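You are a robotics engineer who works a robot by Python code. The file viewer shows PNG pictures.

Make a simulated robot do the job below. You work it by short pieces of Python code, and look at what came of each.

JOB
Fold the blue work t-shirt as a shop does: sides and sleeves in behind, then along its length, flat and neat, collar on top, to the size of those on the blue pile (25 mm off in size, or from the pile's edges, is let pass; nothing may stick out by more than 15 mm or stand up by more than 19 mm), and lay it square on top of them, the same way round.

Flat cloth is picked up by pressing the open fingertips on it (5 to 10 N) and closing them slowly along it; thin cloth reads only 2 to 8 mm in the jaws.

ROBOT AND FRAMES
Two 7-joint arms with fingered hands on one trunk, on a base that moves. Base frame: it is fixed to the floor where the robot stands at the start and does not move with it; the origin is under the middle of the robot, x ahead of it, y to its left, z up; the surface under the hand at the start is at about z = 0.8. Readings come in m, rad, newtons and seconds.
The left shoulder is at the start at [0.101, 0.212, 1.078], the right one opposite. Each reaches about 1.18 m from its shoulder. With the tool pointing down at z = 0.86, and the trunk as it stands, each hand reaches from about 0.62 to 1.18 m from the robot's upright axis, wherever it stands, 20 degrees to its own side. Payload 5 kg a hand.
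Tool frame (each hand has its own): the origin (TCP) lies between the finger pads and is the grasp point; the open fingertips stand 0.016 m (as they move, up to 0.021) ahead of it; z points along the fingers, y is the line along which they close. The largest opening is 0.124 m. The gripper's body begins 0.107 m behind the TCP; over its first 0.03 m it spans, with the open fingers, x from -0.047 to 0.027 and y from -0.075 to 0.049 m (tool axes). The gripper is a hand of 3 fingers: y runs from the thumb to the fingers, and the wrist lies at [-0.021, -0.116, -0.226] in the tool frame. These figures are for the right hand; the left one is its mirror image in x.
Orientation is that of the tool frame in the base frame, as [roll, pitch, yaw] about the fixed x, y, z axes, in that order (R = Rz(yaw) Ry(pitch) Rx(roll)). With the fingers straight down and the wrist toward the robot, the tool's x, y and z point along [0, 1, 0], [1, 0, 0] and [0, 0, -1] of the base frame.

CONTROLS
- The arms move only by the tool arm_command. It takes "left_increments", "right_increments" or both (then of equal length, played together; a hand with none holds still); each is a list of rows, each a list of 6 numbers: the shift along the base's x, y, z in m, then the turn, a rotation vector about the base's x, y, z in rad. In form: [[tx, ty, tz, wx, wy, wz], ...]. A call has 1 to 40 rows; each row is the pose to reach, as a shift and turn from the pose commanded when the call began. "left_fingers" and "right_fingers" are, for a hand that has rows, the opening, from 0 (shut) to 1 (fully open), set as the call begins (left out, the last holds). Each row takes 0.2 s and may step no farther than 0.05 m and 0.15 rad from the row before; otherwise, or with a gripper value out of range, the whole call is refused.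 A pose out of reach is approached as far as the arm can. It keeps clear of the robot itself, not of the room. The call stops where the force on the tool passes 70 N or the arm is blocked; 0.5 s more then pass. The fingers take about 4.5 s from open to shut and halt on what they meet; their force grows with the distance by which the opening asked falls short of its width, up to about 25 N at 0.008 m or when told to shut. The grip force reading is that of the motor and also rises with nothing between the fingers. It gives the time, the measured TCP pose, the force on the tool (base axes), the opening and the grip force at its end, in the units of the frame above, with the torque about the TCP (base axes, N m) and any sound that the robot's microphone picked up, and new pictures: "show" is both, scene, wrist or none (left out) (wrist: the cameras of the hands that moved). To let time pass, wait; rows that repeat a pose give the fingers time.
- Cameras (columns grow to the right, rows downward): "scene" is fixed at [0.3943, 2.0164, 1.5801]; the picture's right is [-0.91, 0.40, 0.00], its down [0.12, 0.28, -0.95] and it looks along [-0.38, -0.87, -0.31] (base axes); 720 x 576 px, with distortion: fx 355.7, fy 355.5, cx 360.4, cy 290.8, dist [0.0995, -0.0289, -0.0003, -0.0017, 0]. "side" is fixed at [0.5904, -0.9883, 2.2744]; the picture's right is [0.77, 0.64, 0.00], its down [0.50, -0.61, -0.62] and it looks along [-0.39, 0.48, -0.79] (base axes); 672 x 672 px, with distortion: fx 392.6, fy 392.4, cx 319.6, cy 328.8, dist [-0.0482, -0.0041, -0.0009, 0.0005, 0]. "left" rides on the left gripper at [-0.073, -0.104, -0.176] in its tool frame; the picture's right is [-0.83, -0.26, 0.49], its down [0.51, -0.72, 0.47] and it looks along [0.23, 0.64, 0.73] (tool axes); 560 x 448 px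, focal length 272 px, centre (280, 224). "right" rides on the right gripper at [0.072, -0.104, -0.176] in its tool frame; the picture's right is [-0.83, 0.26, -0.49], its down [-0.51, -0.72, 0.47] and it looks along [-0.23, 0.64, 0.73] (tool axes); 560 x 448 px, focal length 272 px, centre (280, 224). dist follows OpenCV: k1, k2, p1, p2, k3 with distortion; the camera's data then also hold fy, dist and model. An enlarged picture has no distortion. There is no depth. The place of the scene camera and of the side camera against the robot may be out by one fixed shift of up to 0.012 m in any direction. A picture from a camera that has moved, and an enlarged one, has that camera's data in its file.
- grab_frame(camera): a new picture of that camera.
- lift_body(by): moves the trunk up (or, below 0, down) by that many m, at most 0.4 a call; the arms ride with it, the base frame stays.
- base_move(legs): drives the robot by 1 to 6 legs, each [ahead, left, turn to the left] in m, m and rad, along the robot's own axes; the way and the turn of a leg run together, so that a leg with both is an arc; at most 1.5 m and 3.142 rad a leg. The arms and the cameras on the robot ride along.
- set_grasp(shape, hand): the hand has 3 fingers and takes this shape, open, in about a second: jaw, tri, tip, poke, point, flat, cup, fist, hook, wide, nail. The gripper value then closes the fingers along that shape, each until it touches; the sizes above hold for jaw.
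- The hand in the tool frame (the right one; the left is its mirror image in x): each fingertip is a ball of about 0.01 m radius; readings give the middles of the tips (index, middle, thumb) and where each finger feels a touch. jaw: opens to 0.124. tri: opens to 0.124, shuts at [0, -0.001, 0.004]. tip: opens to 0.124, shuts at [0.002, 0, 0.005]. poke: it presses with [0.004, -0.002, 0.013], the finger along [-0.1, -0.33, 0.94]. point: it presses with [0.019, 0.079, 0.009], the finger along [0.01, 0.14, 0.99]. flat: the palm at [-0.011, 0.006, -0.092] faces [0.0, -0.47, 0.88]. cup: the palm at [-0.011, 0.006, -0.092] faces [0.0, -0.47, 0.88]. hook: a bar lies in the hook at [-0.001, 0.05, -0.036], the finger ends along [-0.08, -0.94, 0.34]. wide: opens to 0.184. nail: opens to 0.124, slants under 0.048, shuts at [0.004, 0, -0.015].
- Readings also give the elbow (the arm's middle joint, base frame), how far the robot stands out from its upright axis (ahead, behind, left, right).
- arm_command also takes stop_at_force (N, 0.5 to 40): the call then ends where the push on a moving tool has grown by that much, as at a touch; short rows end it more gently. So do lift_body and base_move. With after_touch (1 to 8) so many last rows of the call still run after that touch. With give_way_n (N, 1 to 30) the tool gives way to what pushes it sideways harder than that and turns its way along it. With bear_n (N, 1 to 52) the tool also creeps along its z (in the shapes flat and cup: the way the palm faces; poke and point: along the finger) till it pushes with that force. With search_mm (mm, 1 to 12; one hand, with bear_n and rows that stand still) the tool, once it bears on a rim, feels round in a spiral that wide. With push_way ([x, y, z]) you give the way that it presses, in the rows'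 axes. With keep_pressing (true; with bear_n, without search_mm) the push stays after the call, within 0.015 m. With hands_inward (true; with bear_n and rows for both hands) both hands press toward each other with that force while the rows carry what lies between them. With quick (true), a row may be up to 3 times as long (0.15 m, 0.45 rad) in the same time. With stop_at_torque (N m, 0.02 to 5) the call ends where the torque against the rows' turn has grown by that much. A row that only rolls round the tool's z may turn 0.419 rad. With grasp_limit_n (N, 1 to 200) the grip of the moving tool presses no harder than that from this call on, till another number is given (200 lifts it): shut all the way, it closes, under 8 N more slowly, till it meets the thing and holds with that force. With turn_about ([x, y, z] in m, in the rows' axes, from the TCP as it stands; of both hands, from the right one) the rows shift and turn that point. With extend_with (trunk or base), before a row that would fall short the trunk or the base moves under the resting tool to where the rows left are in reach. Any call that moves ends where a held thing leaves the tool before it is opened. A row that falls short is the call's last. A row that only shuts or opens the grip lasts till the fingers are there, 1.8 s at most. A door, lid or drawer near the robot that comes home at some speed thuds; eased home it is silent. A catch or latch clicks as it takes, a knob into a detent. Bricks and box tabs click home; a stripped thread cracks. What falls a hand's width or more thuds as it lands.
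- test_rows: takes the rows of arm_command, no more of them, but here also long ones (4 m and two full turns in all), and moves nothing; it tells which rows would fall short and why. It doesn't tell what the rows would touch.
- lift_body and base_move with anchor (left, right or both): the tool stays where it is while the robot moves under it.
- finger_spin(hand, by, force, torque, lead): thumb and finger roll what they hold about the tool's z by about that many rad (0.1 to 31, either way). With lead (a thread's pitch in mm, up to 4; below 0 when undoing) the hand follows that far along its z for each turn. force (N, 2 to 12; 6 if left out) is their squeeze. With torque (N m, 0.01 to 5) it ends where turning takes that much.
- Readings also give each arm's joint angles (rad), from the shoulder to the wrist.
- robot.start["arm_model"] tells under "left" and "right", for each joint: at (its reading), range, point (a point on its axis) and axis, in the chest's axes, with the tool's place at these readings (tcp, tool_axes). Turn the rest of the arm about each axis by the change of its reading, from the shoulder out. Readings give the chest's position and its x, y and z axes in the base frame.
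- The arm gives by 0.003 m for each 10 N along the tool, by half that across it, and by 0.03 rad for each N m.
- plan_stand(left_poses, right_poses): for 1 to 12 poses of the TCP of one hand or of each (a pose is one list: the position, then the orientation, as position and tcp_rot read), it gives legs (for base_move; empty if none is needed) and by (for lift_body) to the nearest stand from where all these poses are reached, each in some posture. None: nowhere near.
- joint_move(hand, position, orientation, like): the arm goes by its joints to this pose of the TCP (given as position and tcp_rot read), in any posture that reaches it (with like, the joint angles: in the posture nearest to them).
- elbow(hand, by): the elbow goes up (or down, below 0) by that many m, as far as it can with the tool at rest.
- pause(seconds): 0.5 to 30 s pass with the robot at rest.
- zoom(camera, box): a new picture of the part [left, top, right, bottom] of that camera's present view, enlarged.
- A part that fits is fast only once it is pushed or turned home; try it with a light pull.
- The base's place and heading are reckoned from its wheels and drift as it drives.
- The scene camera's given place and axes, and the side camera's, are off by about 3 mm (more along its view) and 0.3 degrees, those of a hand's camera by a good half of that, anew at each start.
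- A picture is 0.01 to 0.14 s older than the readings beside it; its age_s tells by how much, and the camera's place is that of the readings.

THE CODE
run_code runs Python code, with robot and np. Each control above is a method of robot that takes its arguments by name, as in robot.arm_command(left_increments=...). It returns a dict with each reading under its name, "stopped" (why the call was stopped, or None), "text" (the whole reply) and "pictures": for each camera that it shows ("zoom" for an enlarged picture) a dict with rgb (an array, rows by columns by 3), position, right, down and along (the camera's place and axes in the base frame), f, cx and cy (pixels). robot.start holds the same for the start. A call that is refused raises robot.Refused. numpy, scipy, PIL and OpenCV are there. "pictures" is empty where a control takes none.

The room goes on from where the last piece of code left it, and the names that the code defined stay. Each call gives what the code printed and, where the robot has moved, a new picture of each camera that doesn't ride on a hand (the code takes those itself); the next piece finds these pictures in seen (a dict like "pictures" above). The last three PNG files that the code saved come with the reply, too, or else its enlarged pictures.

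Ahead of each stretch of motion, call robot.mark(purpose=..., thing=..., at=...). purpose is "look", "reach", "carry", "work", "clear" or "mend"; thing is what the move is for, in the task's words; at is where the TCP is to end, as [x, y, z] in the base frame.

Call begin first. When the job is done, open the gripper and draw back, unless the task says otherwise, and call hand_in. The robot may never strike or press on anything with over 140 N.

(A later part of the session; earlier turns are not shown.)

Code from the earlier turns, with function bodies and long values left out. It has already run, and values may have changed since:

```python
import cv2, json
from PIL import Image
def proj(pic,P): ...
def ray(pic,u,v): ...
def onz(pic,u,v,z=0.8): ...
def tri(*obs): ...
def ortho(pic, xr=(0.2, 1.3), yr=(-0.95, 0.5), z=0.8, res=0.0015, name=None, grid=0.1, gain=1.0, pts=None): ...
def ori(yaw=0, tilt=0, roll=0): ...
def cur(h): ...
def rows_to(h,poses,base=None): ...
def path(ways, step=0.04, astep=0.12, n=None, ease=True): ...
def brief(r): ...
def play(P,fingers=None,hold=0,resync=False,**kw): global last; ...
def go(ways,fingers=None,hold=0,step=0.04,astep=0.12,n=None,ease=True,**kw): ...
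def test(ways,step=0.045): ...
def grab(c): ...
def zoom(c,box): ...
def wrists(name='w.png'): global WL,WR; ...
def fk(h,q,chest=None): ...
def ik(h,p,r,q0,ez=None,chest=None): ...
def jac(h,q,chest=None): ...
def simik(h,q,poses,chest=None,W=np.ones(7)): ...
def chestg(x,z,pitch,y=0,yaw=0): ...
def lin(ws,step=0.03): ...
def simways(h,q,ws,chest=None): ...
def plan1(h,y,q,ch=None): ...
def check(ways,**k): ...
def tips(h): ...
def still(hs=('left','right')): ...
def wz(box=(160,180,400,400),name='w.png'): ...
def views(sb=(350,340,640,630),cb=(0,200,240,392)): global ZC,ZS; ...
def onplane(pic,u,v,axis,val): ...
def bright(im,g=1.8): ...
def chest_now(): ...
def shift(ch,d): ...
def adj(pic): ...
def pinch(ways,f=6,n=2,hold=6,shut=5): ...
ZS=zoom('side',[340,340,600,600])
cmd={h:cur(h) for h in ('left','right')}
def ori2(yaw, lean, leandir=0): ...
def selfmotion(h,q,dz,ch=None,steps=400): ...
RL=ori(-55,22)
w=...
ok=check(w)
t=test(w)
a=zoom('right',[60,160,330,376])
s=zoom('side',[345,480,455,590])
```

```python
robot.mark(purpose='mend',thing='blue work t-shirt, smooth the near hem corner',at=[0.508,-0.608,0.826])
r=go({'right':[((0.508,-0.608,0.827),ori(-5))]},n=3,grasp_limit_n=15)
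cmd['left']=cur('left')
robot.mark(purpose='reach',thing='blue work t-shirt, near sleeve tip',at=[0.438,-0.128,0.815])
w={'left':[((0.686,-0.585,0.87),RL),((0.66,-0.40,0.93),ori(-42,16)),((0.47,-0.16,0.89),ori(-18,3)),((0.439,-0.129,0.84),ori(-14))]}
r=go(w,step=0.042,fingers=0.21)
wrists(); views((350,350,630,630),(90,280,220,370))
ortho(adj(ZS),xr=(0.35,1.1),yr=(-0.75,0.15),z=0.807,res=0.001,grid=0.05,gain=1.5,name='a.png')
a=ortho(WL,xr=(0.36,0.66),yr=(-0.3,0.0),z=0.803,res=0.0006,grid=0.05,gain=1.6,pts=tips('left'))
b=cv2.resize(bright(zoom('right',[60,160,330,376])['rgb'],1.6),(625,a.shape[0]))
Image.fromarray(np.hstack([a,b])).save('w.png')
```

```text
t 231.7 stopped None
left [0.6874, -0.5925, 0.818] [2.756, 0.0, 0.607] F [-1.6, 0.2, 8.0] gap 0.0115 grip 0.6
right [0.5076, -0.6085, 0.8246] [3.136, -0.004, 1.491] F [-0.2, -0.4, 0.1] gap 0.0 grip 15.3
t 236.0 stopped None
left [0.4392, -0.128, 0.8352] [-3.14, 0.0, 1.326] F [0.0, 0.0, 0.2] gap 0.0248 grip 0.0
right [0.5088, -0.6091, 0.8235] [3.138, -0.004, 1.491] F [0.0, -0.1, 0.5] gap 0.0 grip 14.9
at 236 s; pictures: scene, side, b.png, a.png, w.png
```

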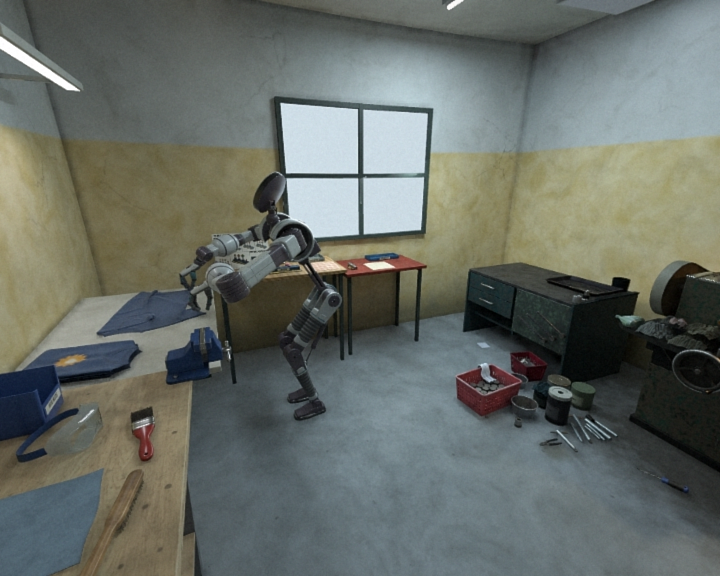

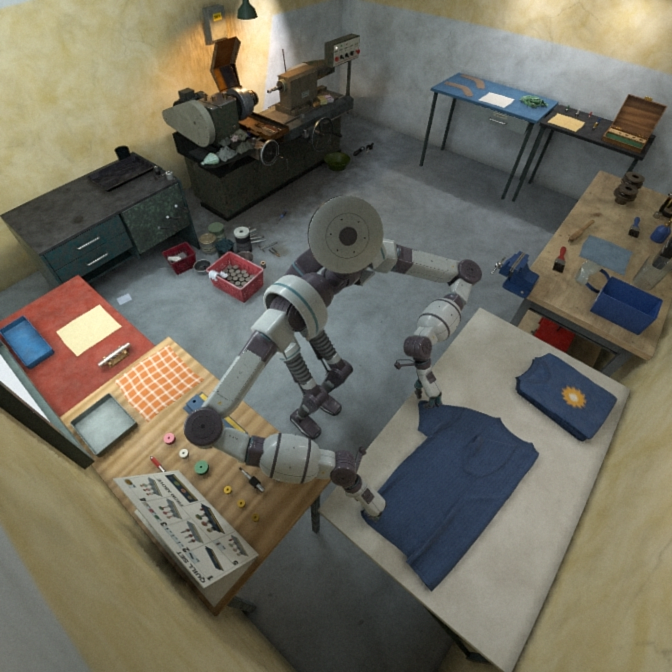

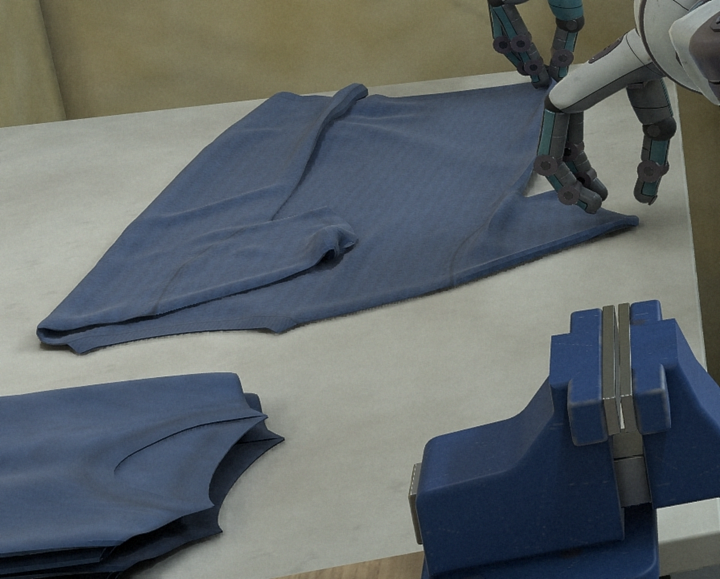

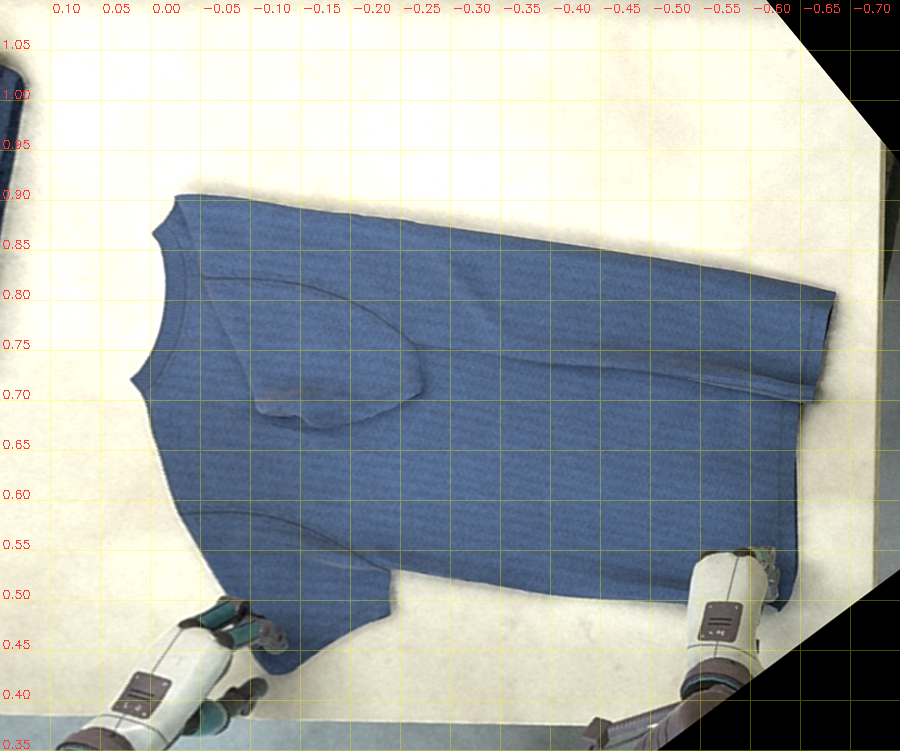

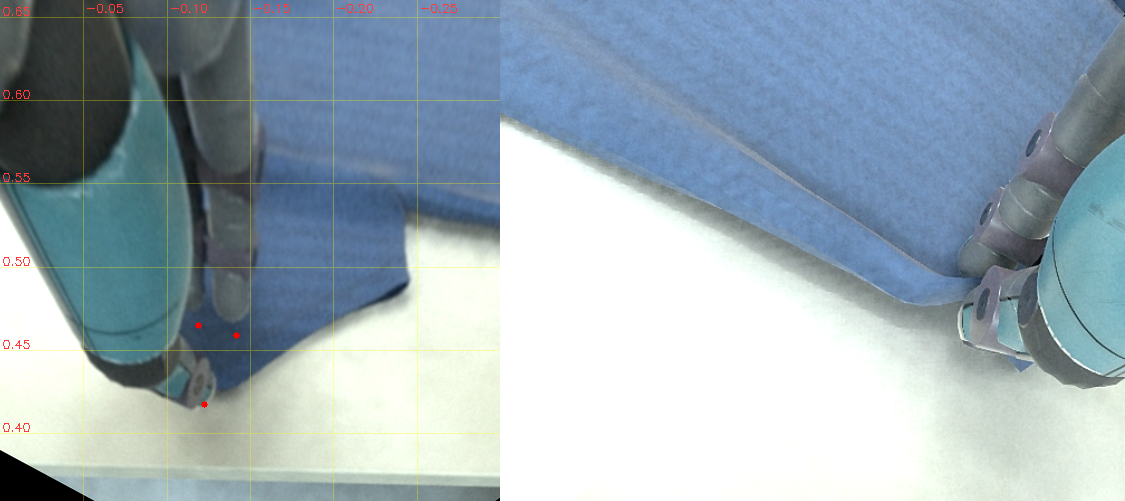

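```python
robot.mark(purpose='reach',thing='blue work t-shirt, near sleeve tip',at=[0.438,-0.128,0.815])
cmd['left']=cur('left')
r=play(path({'left':[((0.438,-0.128,0.826),ori(-14))]},n=1),hold=6,bear_n=6,resync=True)
r=play(still(['left']),fingers=0.0,hold=5,bear_n=6,resync=True,grasp_limit_n=15); print(r['left_fingertips'])
w={'left':[((0.455,-0.13,0.865),ori(-14)),((0.53,-0.141,0.945),ori(-12)),((0.625,-0.154,1.0),ori(-10,-3))],
   'right':[((0.514,-0.61,0.835),ori(-6)),((0.53,-0.613,0.848),ori(-7,-8)),((0.549,-0.616,0.856),ori(-8,-18))]}
ok=check(w); print(ok)
if ok:
    robot.mark(purpose='work',thing='blue work t-shirt, fold the near side and sleeve onto the back',at=[0.81,-0.182,0.828])
    r=go(w,step=0.022)
    wrists(); views((350,350,630,630),(90,260,220,370))
    Image.fromarray(bright(np.hstack([WL['rgb'],WR['rgb']]),1.3)).save('w.png')
```

```text
t 237.6 stopped None
left [0.4386, -0.1287, 0.815] [3.138, 0.0, 1.326] F [0.1, 0.6, 5.4] gap 0.0248 grip 0.0
right [0.5085, -0.6091, 0.8235] [3.136, -0.004, 1.491] F [0.1, 0.0, 0.4] gap 0.0 grip 15.3
t 240.6 stopped None
left [0.4389, -0.129, 0.8161] [3.138, 0.002, 1.326] F [0.7, -0.5, 5.7] gap 0.0 grip 14.7
right [0.5086, -0.6092, 0.8234] [3.138, -0.004, 1.491] F [0.1, -0.1, 0.5] gap 0.0 grip 15.4
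[[-0.0075, 0.0098, 0.0059], [0.0152, 0.0027, 0.0043], [0.0014, -0.0049, 0.0034]]
left elbow end [0.37 0.3  1.18] minz 1.08 y 0.3 0.36 q [ 1.96  0.57 -1.41  1.86  0.98 -1.42  1.11] err 0.0
right elbow end [ 0.09 -0.79  1.08] minz 1.08 y -0.82 -0.79 q [ 1.21  1.19 -0.73  1.78  1.11 -1.37  0.6 ] err 0.0
True
t 245.0 stopped None
left [0.6243, -0.1538, 0.9971] [-3.091, 0.0, 1.398] F [0.2, 0.3, -0.2] gap 0.0 grip 15.0
right [0.5489, -0.6168, 0.8534] [-2.831, 0.003, 1.435] F [0.0, 0.0, 0.2] gap 0.0 grip 14.6
at 245 s; pictures: scene, side, a.png, b.png, w.png
```

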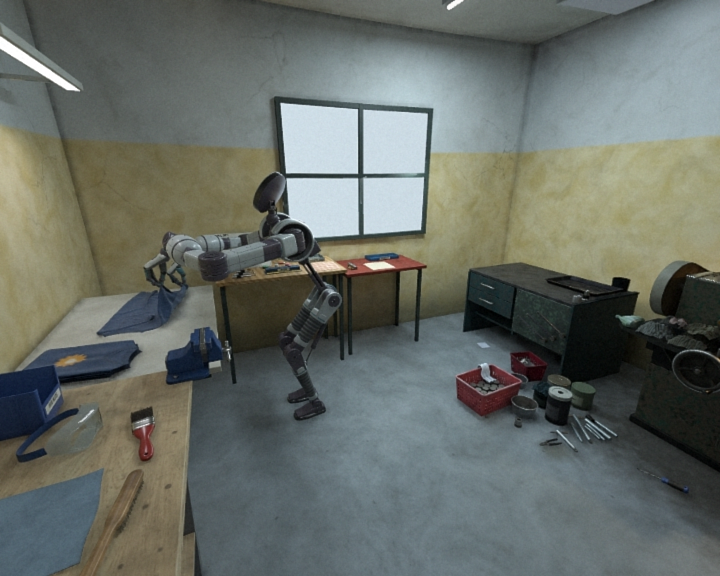

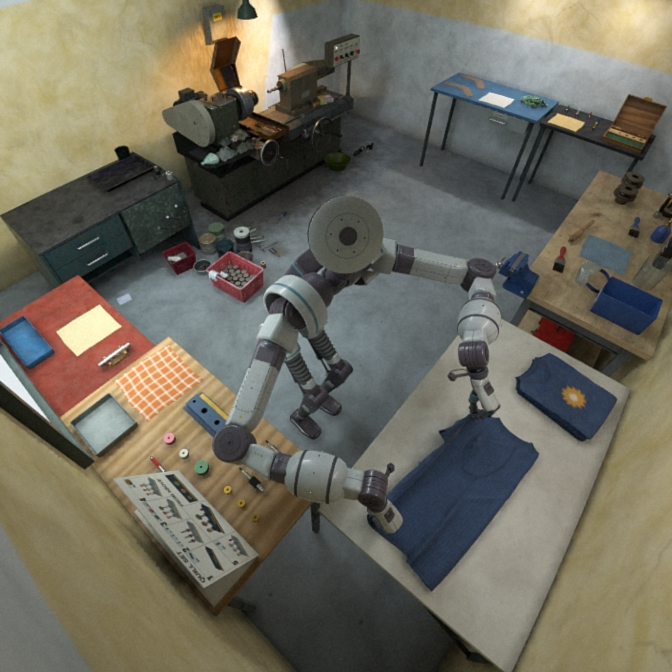

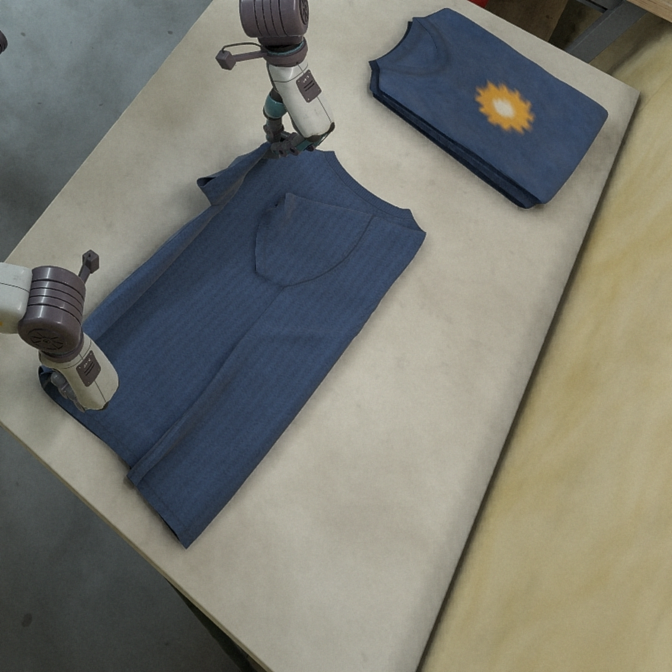

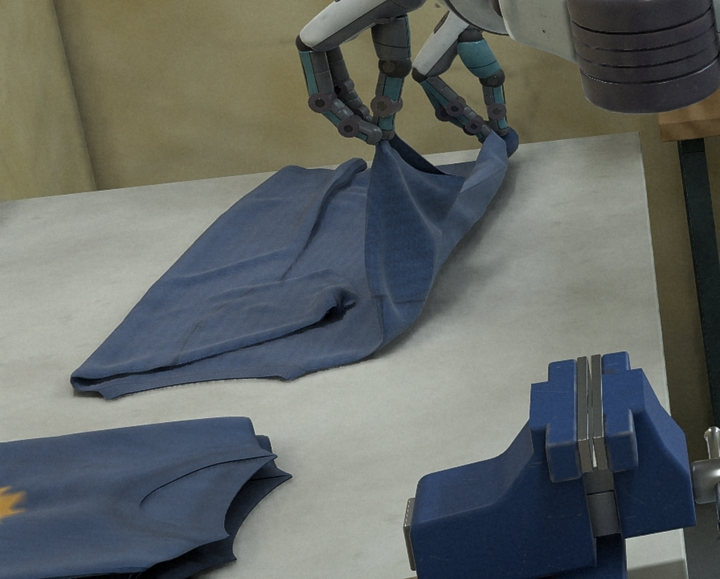

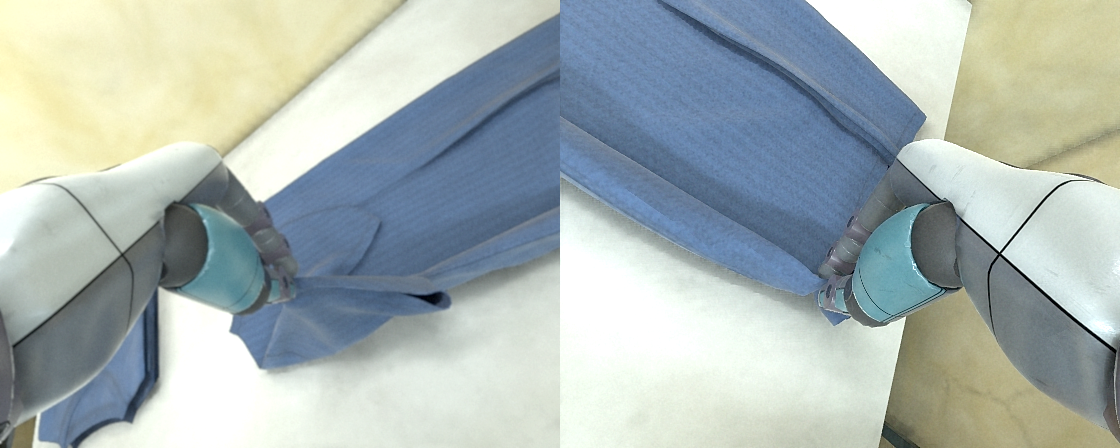

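```python
w={'left':[((0.665,-0.14,0.985),ori(-10,-3)),((0.715,-0.14,0.955),ori(-9,-5))],
   'right':[((0.556,-0.626,0.856),ori(-8,-25)),((0.568,-0.629,0.85),ori(-8,-35))]}
ok=check(w); print(ok)
r=go(w,step=0.02)
wrists(); views((350,380,560,590),(90,260,220,370))
Image.fromarray(bright(ZS['rgb'],1.5)).save('a.png')
Image.fromarray(bright(np.hstack([WL['rgb'],WR['rgb']]),1.3)).save('w.png')
```

```text
left elbow end [0.38 0.27 1.16] minz 1.16 y 0.27 0.3 q [ 1.92  0.5  -1.42  1.58  0.99 -1.31  0.95] err 0.0
right elbow end [ 0.17 -0.75  1.06] minz 1.06 y -0.79 -0.75 q [ 1.37  1.01 -0.79  1.47  1.19 -1.66  0.43] err 0.0
True
t 247.1 stopped None
left [0.7147, -0.1398, 0.952] [-3.056, -0.007, 1.415] F [0.1, 0.2, -0.2] gap 0.0 grip 15.1
right [0.568, -0.6297, 0.8471] [-2.534, -0.003, 1.431] F [-0.6, 0.5, 0.3] gap 0.0 grip 15.2
at 248 s; pictures: scene, side, b.png, a.png, w.png
```

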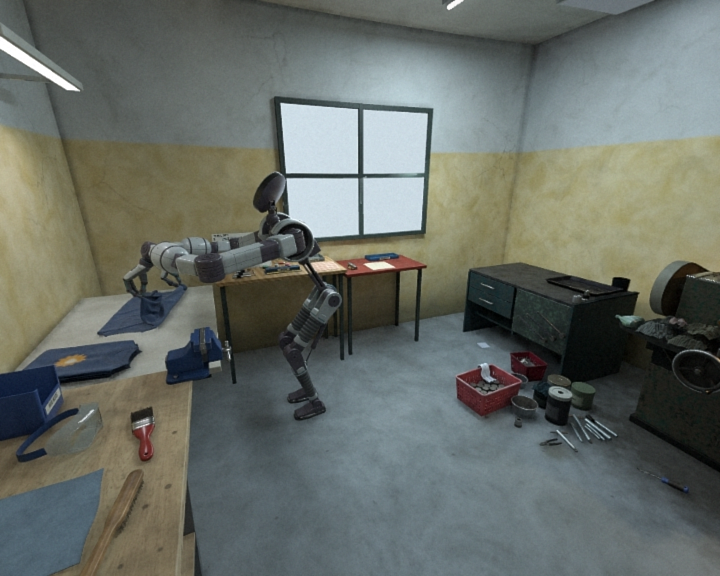

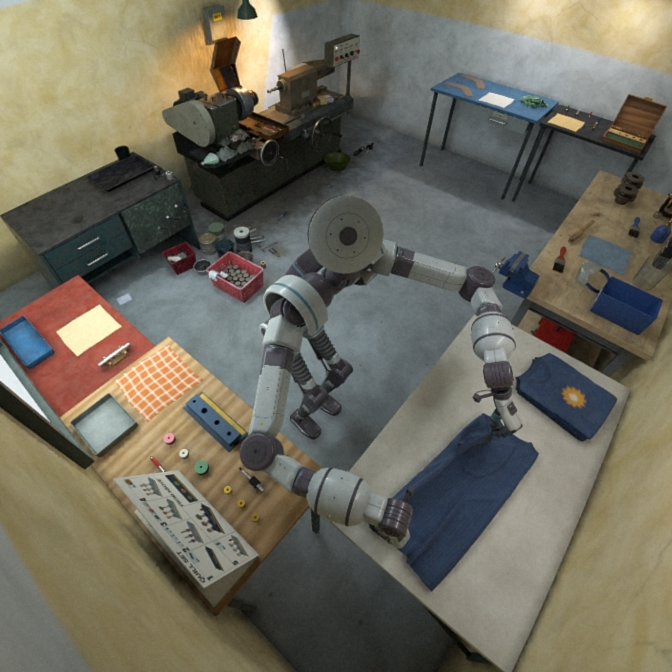

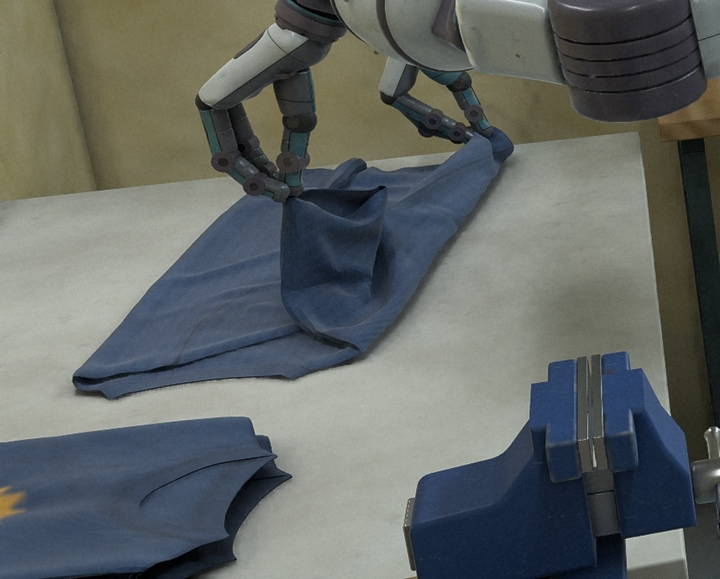

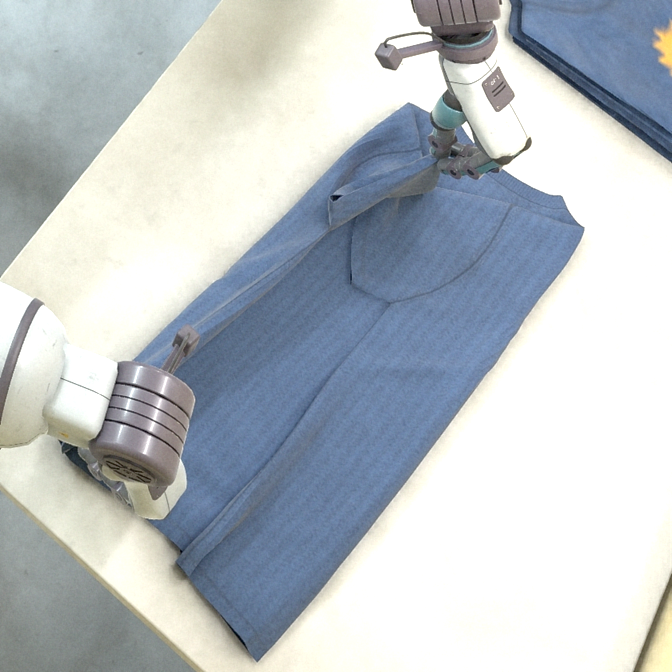

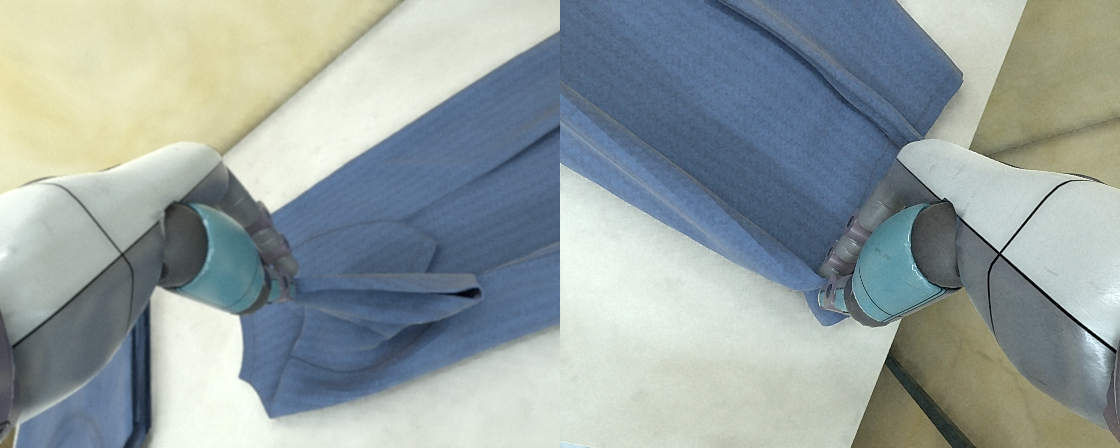

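```python
a=zoom('right',[0,80,320,336]); Image.fromarray(bright(a['rgb'],1.6)).save('a.png')
c=zoom('scene',[150,275,200,325]); Image.fromarray(bright(c['rgb'],1.5)).save('b.png')
s=zoom('side',[365,450,465,550]); Image.fromarray(bright(s['rgb'],1.7)).save('c.png')
```

```text
at 248 s; pictures: a.png, b.png, c.png
```

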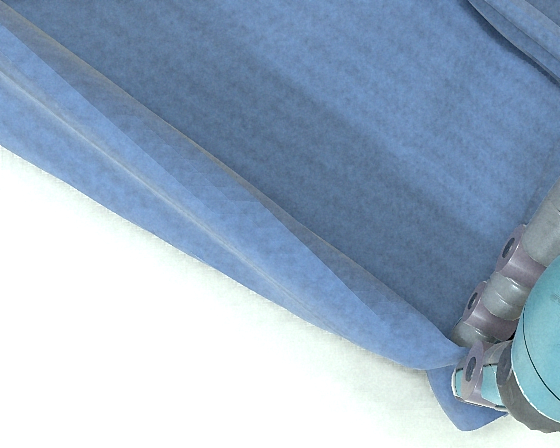

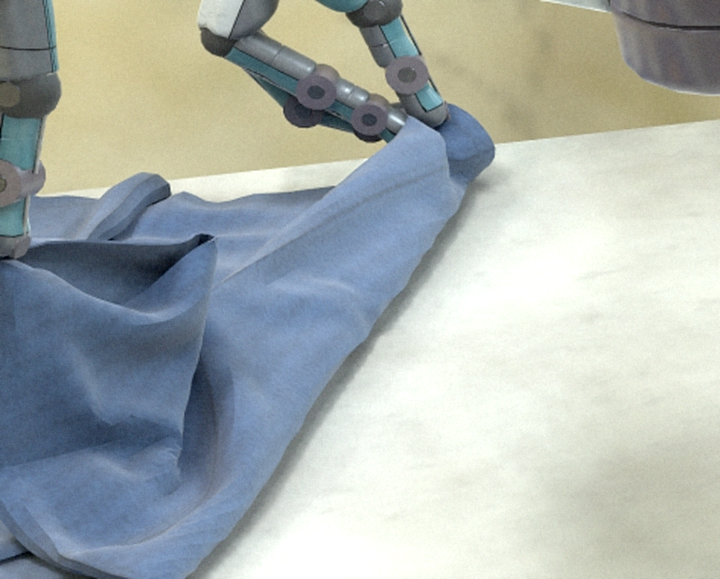

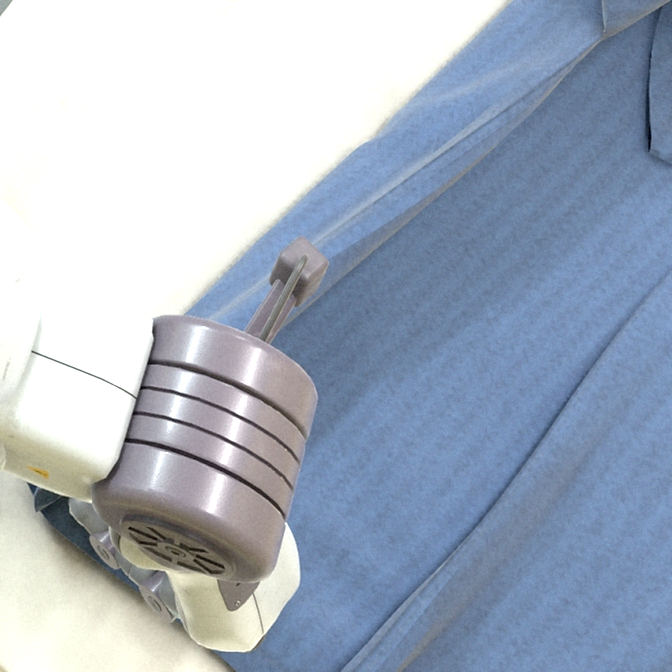

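```python
w={'left':[((0.76,-0.147,0.905),ori(-9,-5)),((0.797,-0.16,0.855),ori(-8,-5))],
   'right':[((0.578,-0.632,0.843),ori(-8,-38)),((0.588,-0.635,0.835),ori(-8,-40))]}
ok=check(w); print(ok)
r=go(w,step=0.02)
wrists(); views((350,380,560,590),(90,260,220,370))
ortho(adj(ZS),xr=(0.45,1.0),yr=(-0.75,0.1),z=0.807,res=0.0008,grid=0.05,gain=1.5,name='a.png')
Image.fromarray(bright(np.hstack([WL['rgb'],WR['rgb']]),1.3)).save('w.png')
```

```text
left elbow end [0.4  0.19 1.12] minz 1.12 y 0.19 0.26 q [ 1.84  0.34 -1.46  1.23  0.95 -1.13  0.85] err 0.0
right elbow end [ 0.2  -0.72  1.06] minz 1.06 y -0.75 -0.72 q [ 1.43  0.93 -0.82  1.3   1.18 -1.71  0.35] err 0.0
True
t 250.0 stopped None
left [0.7964, -0.1596, 0.852] [-3.051, -0.004, 1.438] F [0.1, 0.2, 0.0] gap 0.0 grip 14.9
right [0.588, -0.6358, 0.8325] [-2.449, -0.004, 1.436] F [-0.4, 0.1, -0.2] gap 0.0 grip 14.6
at 250 s; pictures: scene, side, b.png, a.png, w.png
```

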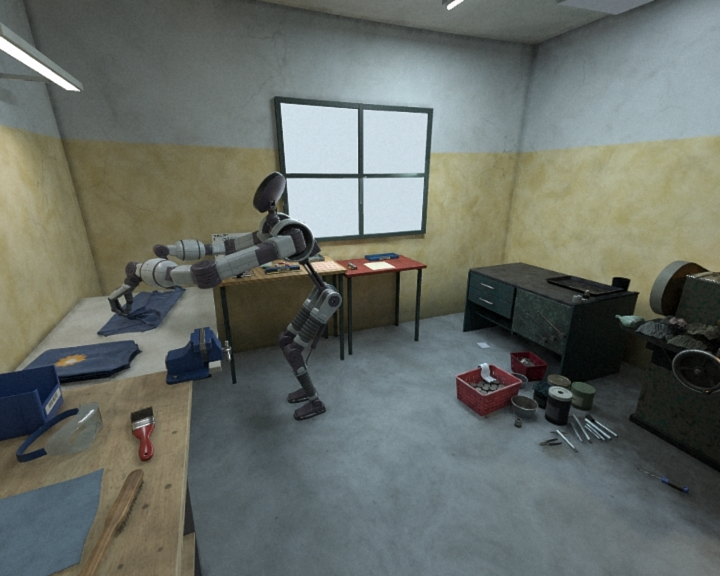

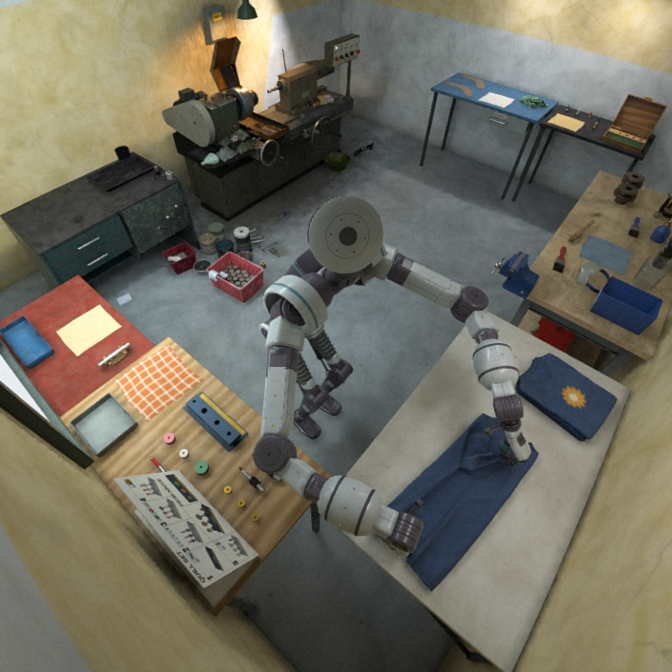

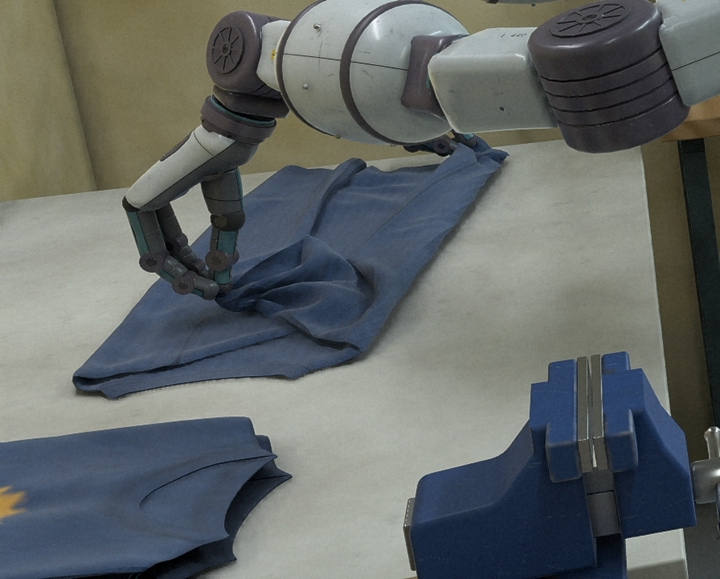

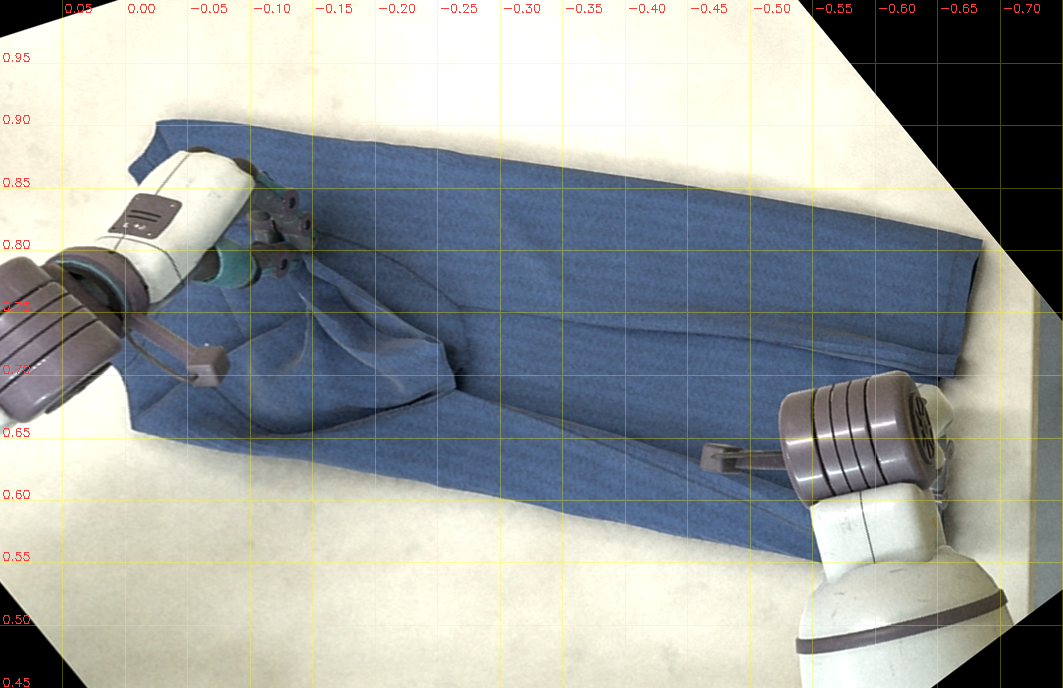

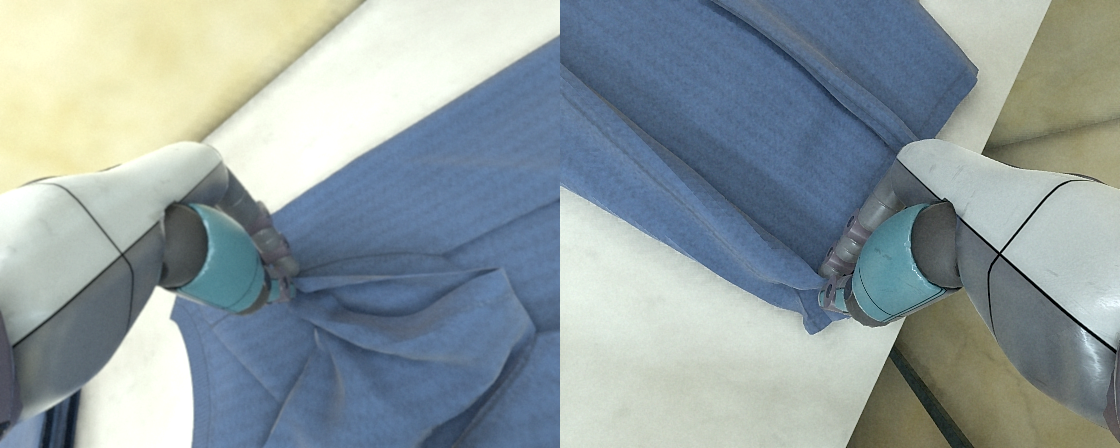

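```python
w={'left':[((0.825,-0.178,0.848),ori(-8,0)),((0.843,-0.19,0.833),ori(-8,0))],
   'right':[((0.594,-0.636,0.834),ori(-8,-40)),((0.598,-0.637,0.832),ori(-8,-40))]}
ok=check(w); print(ok)
r=go(w,n=6)
wrists(); views((350,380,560,590),(90,260,220,370))
ortho(adj(ZS),xr=(0.45,1.0),yr=(-0.75,0.1),z=0.807,res=0.0008,grid=0.05,gain=1.5,name='a.png')
Image.fromarray(bright(np.hstack([WL['rgb'],WR['rgb']]),1.3)).save('w.png')
```

```text
left elbow end [0.41 0.14 1.1 ] minz 1.1 y 0.14 0.18 q [ 1.82  0.24 -1.46  1.06  0.87 -1.01  0.83] err 0.0
right elbow end [ 0.21 -0.72  1.06] minz 1.06 y -0.72 -0.72 q [ 1.46  0.91 -0.85  1.26  1.18 -1.7   0.33] err 0.0
True
t 251.7 stopped None
left [0.8424, -0.1892, 0.8304] [-3.14, 0.0, 1.437] F [0.0, 0.0, -0.1] gap 0.0 grip 15.1
right [0.5981, -0.6373, 0.8293] [-2.449, -0.003, 1.437] F [-0.3, 0.2, -0.2] gap 0.0 grip 15.3
at 252 s; pictures: scene, side, b.png, a.png, w.png
```

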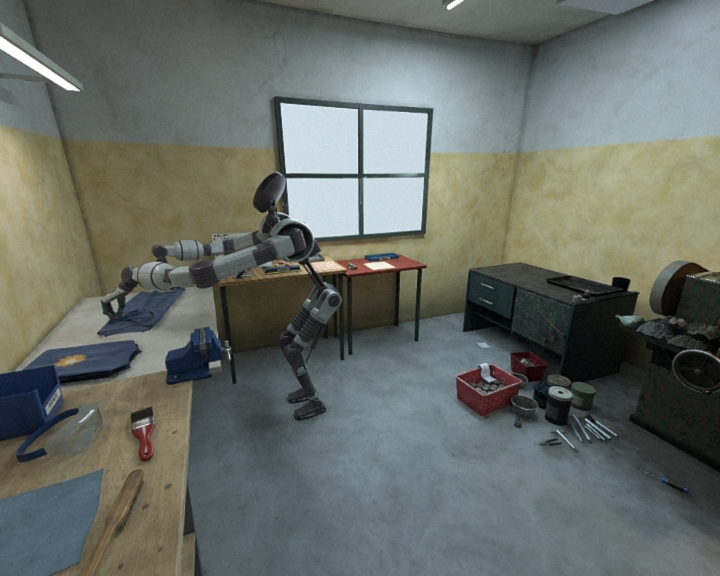

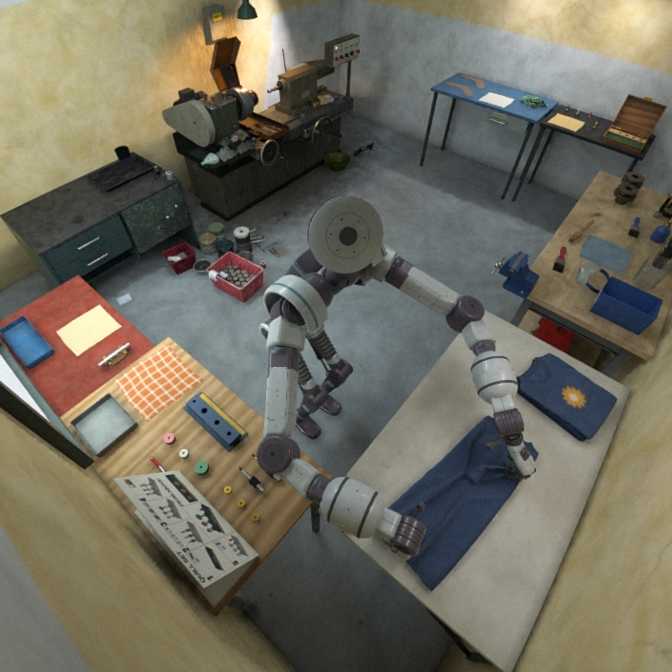

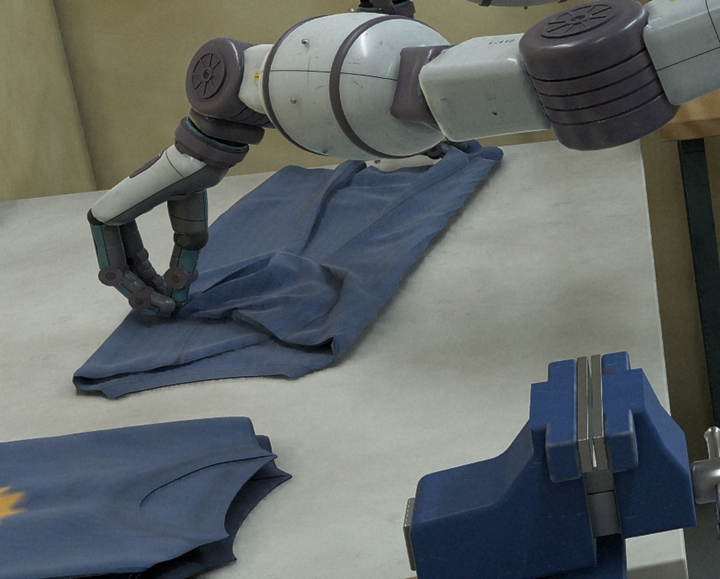

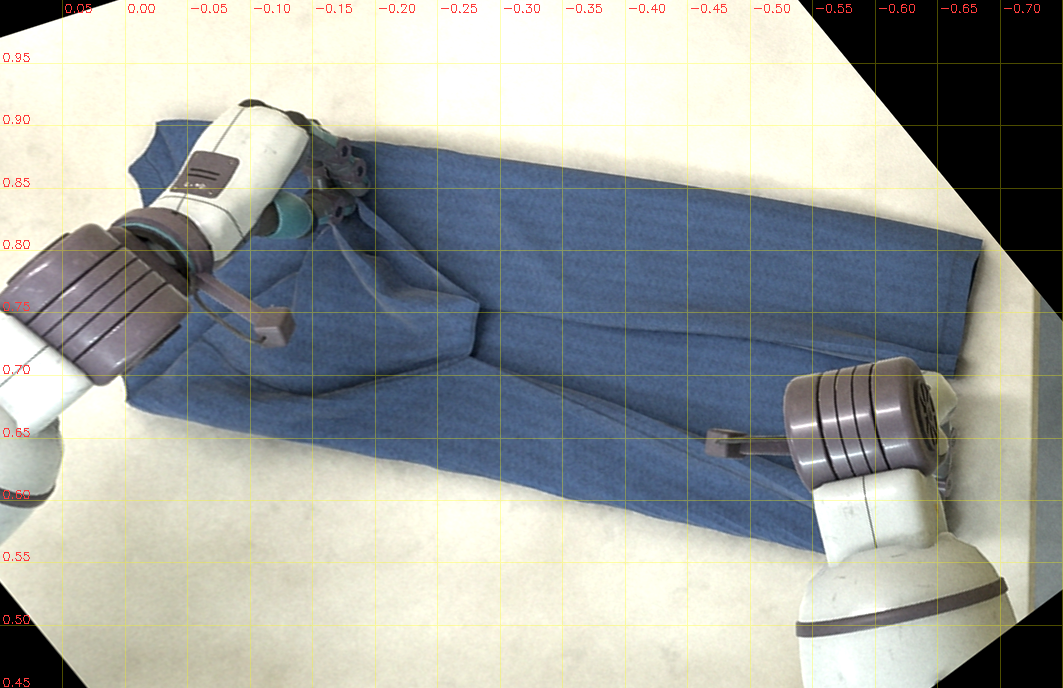

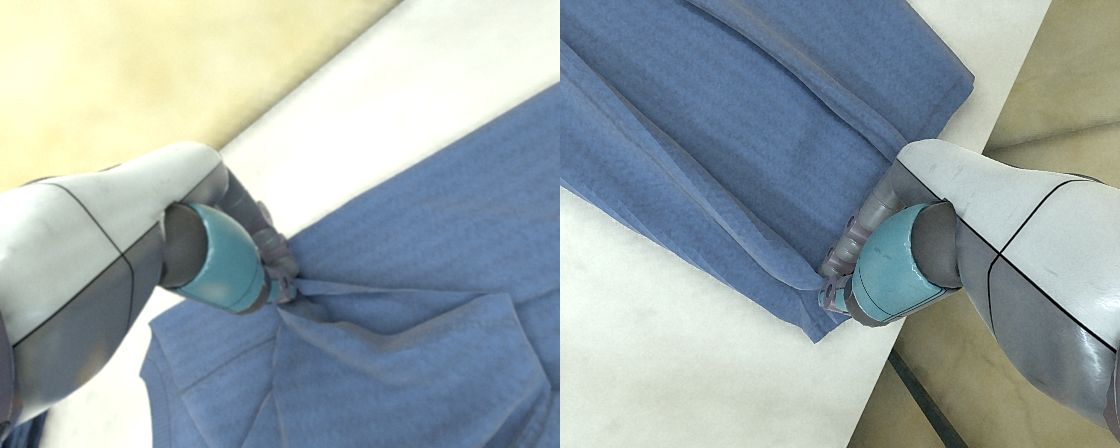

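```python
robot.mark(purpose='mend',thing='blue work t-shirt, let the near shoulder fold out',at=[0.59,-0.14,0.995])
w={'left':[((0.75,-0.165,0.93),ori(-9,0)),((0.645,-0.147,1.012),ori(-10,0)),((0.585,-0.142,0.995),ori(-10,0))]}
r=go(w,step=0.028)
wrists(); views((400,380,560,540),(90,260,220,370))
ortho(adj(ZS),xr=(0.45,1.0),yr=(-0.5,0.1),z=0.805,res=0.0008,grid=0.05,gain=1.5,name='a.png')
Image.fromarray(bright(np.hstack([WL['rgb'],WR['rgb']]),1.3)).save('w.png')
```

```text
t 255.5 stopped None
left [0.5847, -0.141, 0.9921] [-3.141, -0.007, 1.403] F [0.5, 0.0, 0.0] gap 0.0 grip 15.0
right [0.5983, -0.6373, 0.8297] [-2.449, -0.004, 1.436] F [-0.2, -0.1, -0.1] gap 0.0 grip 15.2
at 256 s; pictures: scene, side, b.png, a.png, w.png
```

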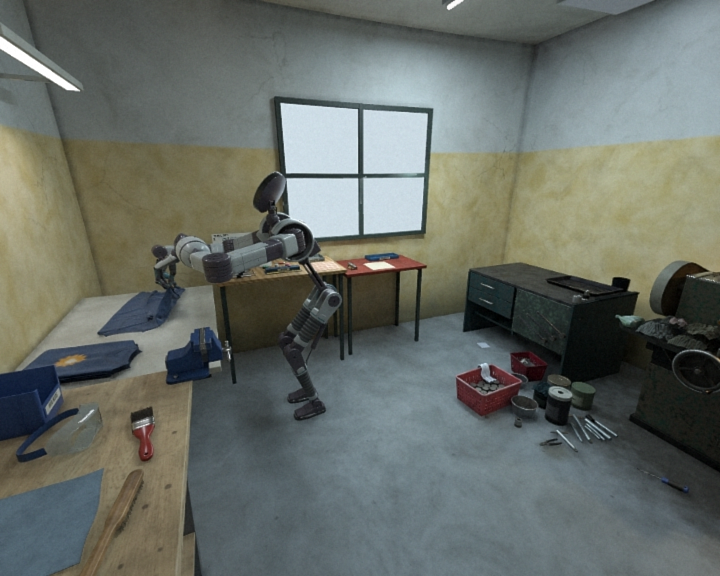

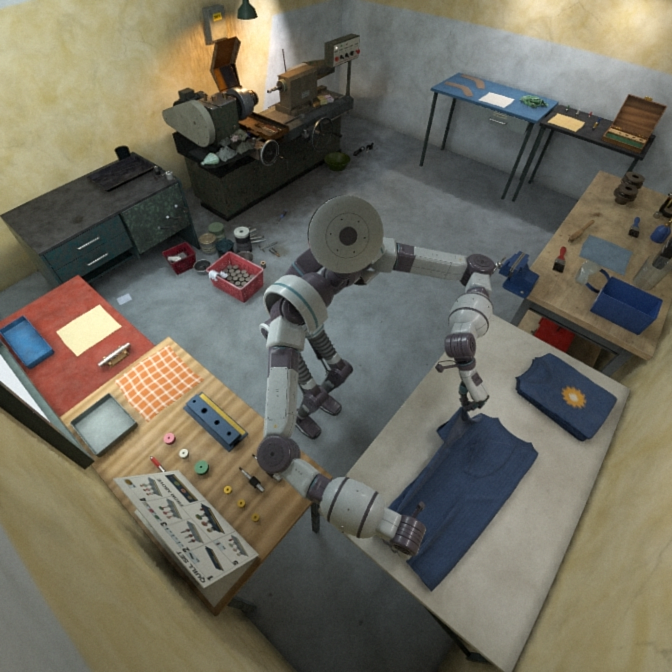

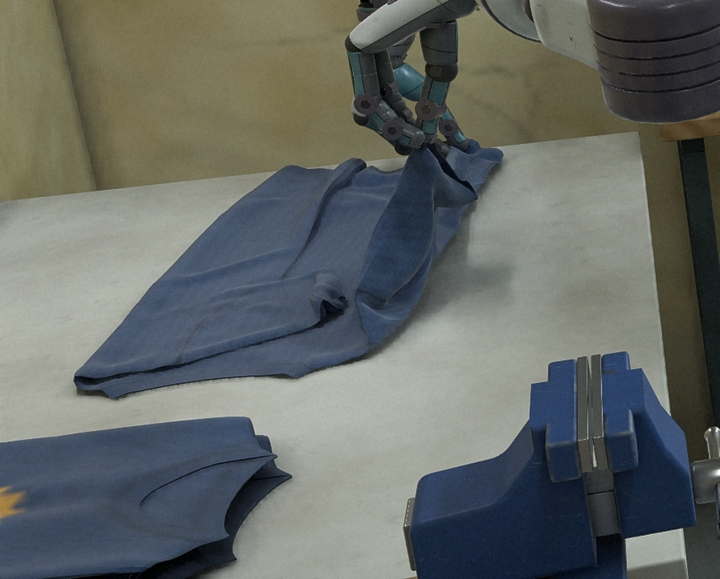

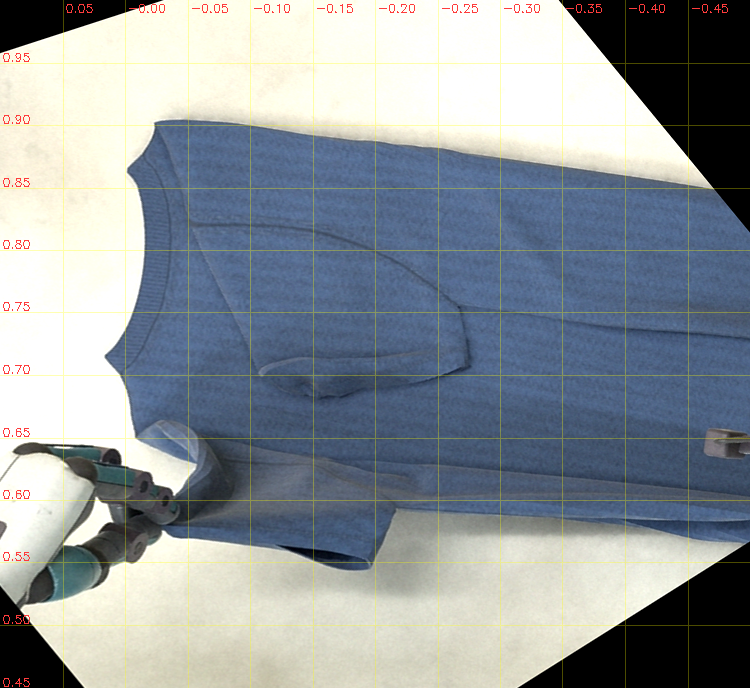

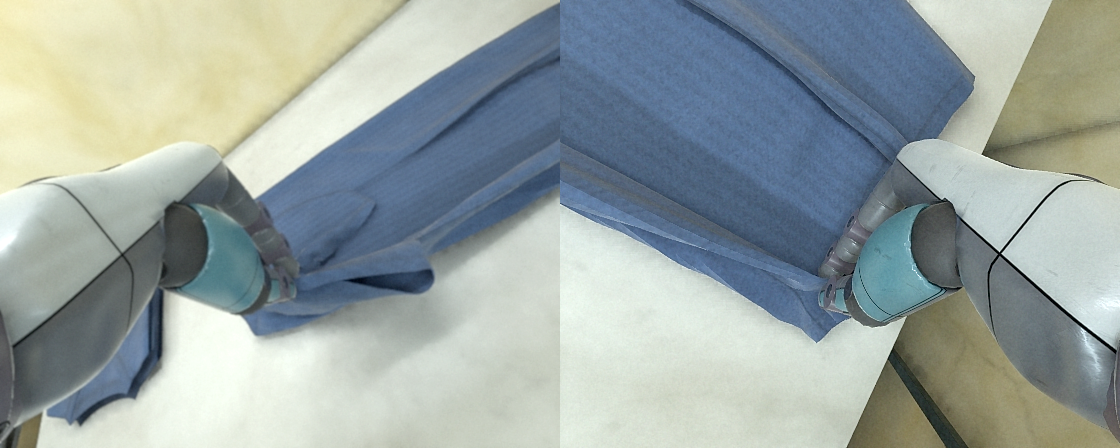

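```python
print(cur('left'),cur('right'))
views((350,350,630,630),(90,260,220,370))
```

```text
(array([ 0.5847, -0.141 ,  0.9921]), Rotation.from_matrix(array([[ 1.67005942e-01,  9.85955716e-01,  5.84730628e-04],
                            [ 9.85931040e-01, -1.67005914e-01,  7.00060789e-03],
                            [ 6.99994283e-03, -5.92639035e-04, -9.99975324e-01]]))) (array([ 0.5983, -0.6373,  0.8297]), Rotation.from_matrix(array([[ 0.13438741,  0.76295516, -0.63232859],
                            [ 0.9909208 , -0.10089349,  0.08886214],
                            [ 0.00399999, -0.63852951, -0.76958695]])))
at 256 s; pictures: a.png, b.png
```

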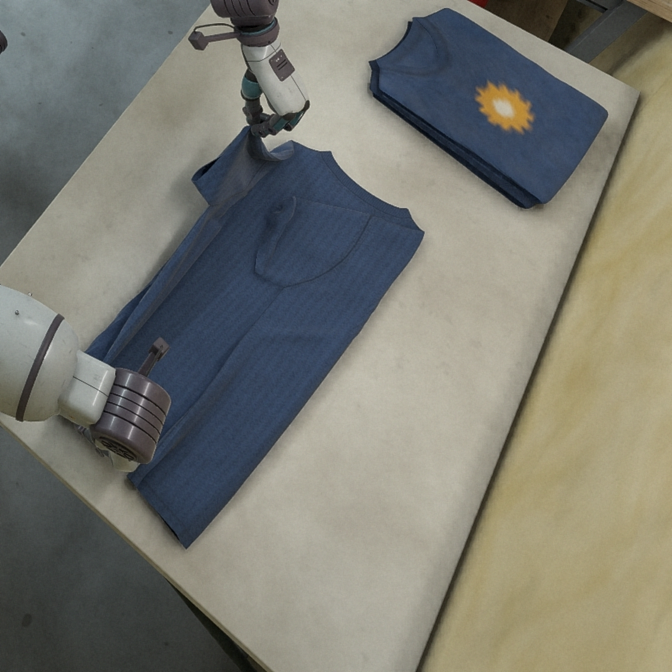

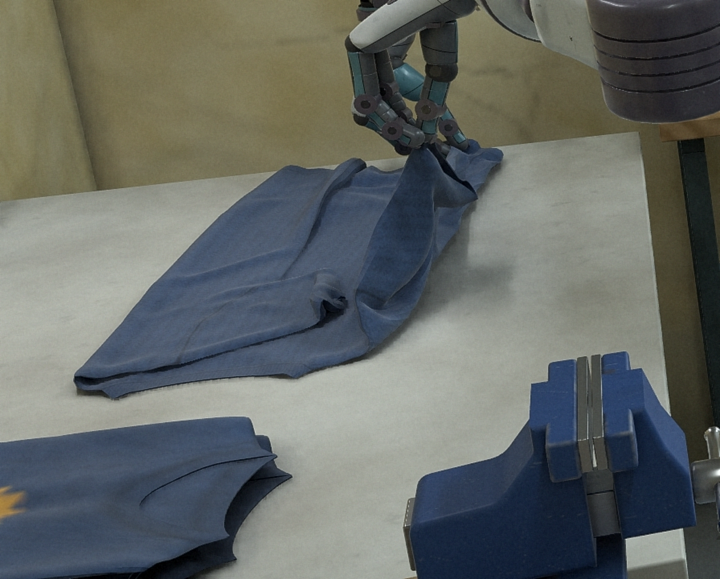

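```python
ZS=zoom('side',[370,380,550,560]); 
ortho(adj(ZS),(0.45,1.0),(-0.75,0.1),z=0.803,res=0.001,name='a.png',grid=0.05,gain=1.5)
ZC=zoom('scene',[130,270,200,340]); Image.fromarray(bright(ZC['rgb']) if True else ZC['rgb']).save('b.png')
wrists()
```

```text
at 256 s; pictures: a.png, b.png, w.png
```

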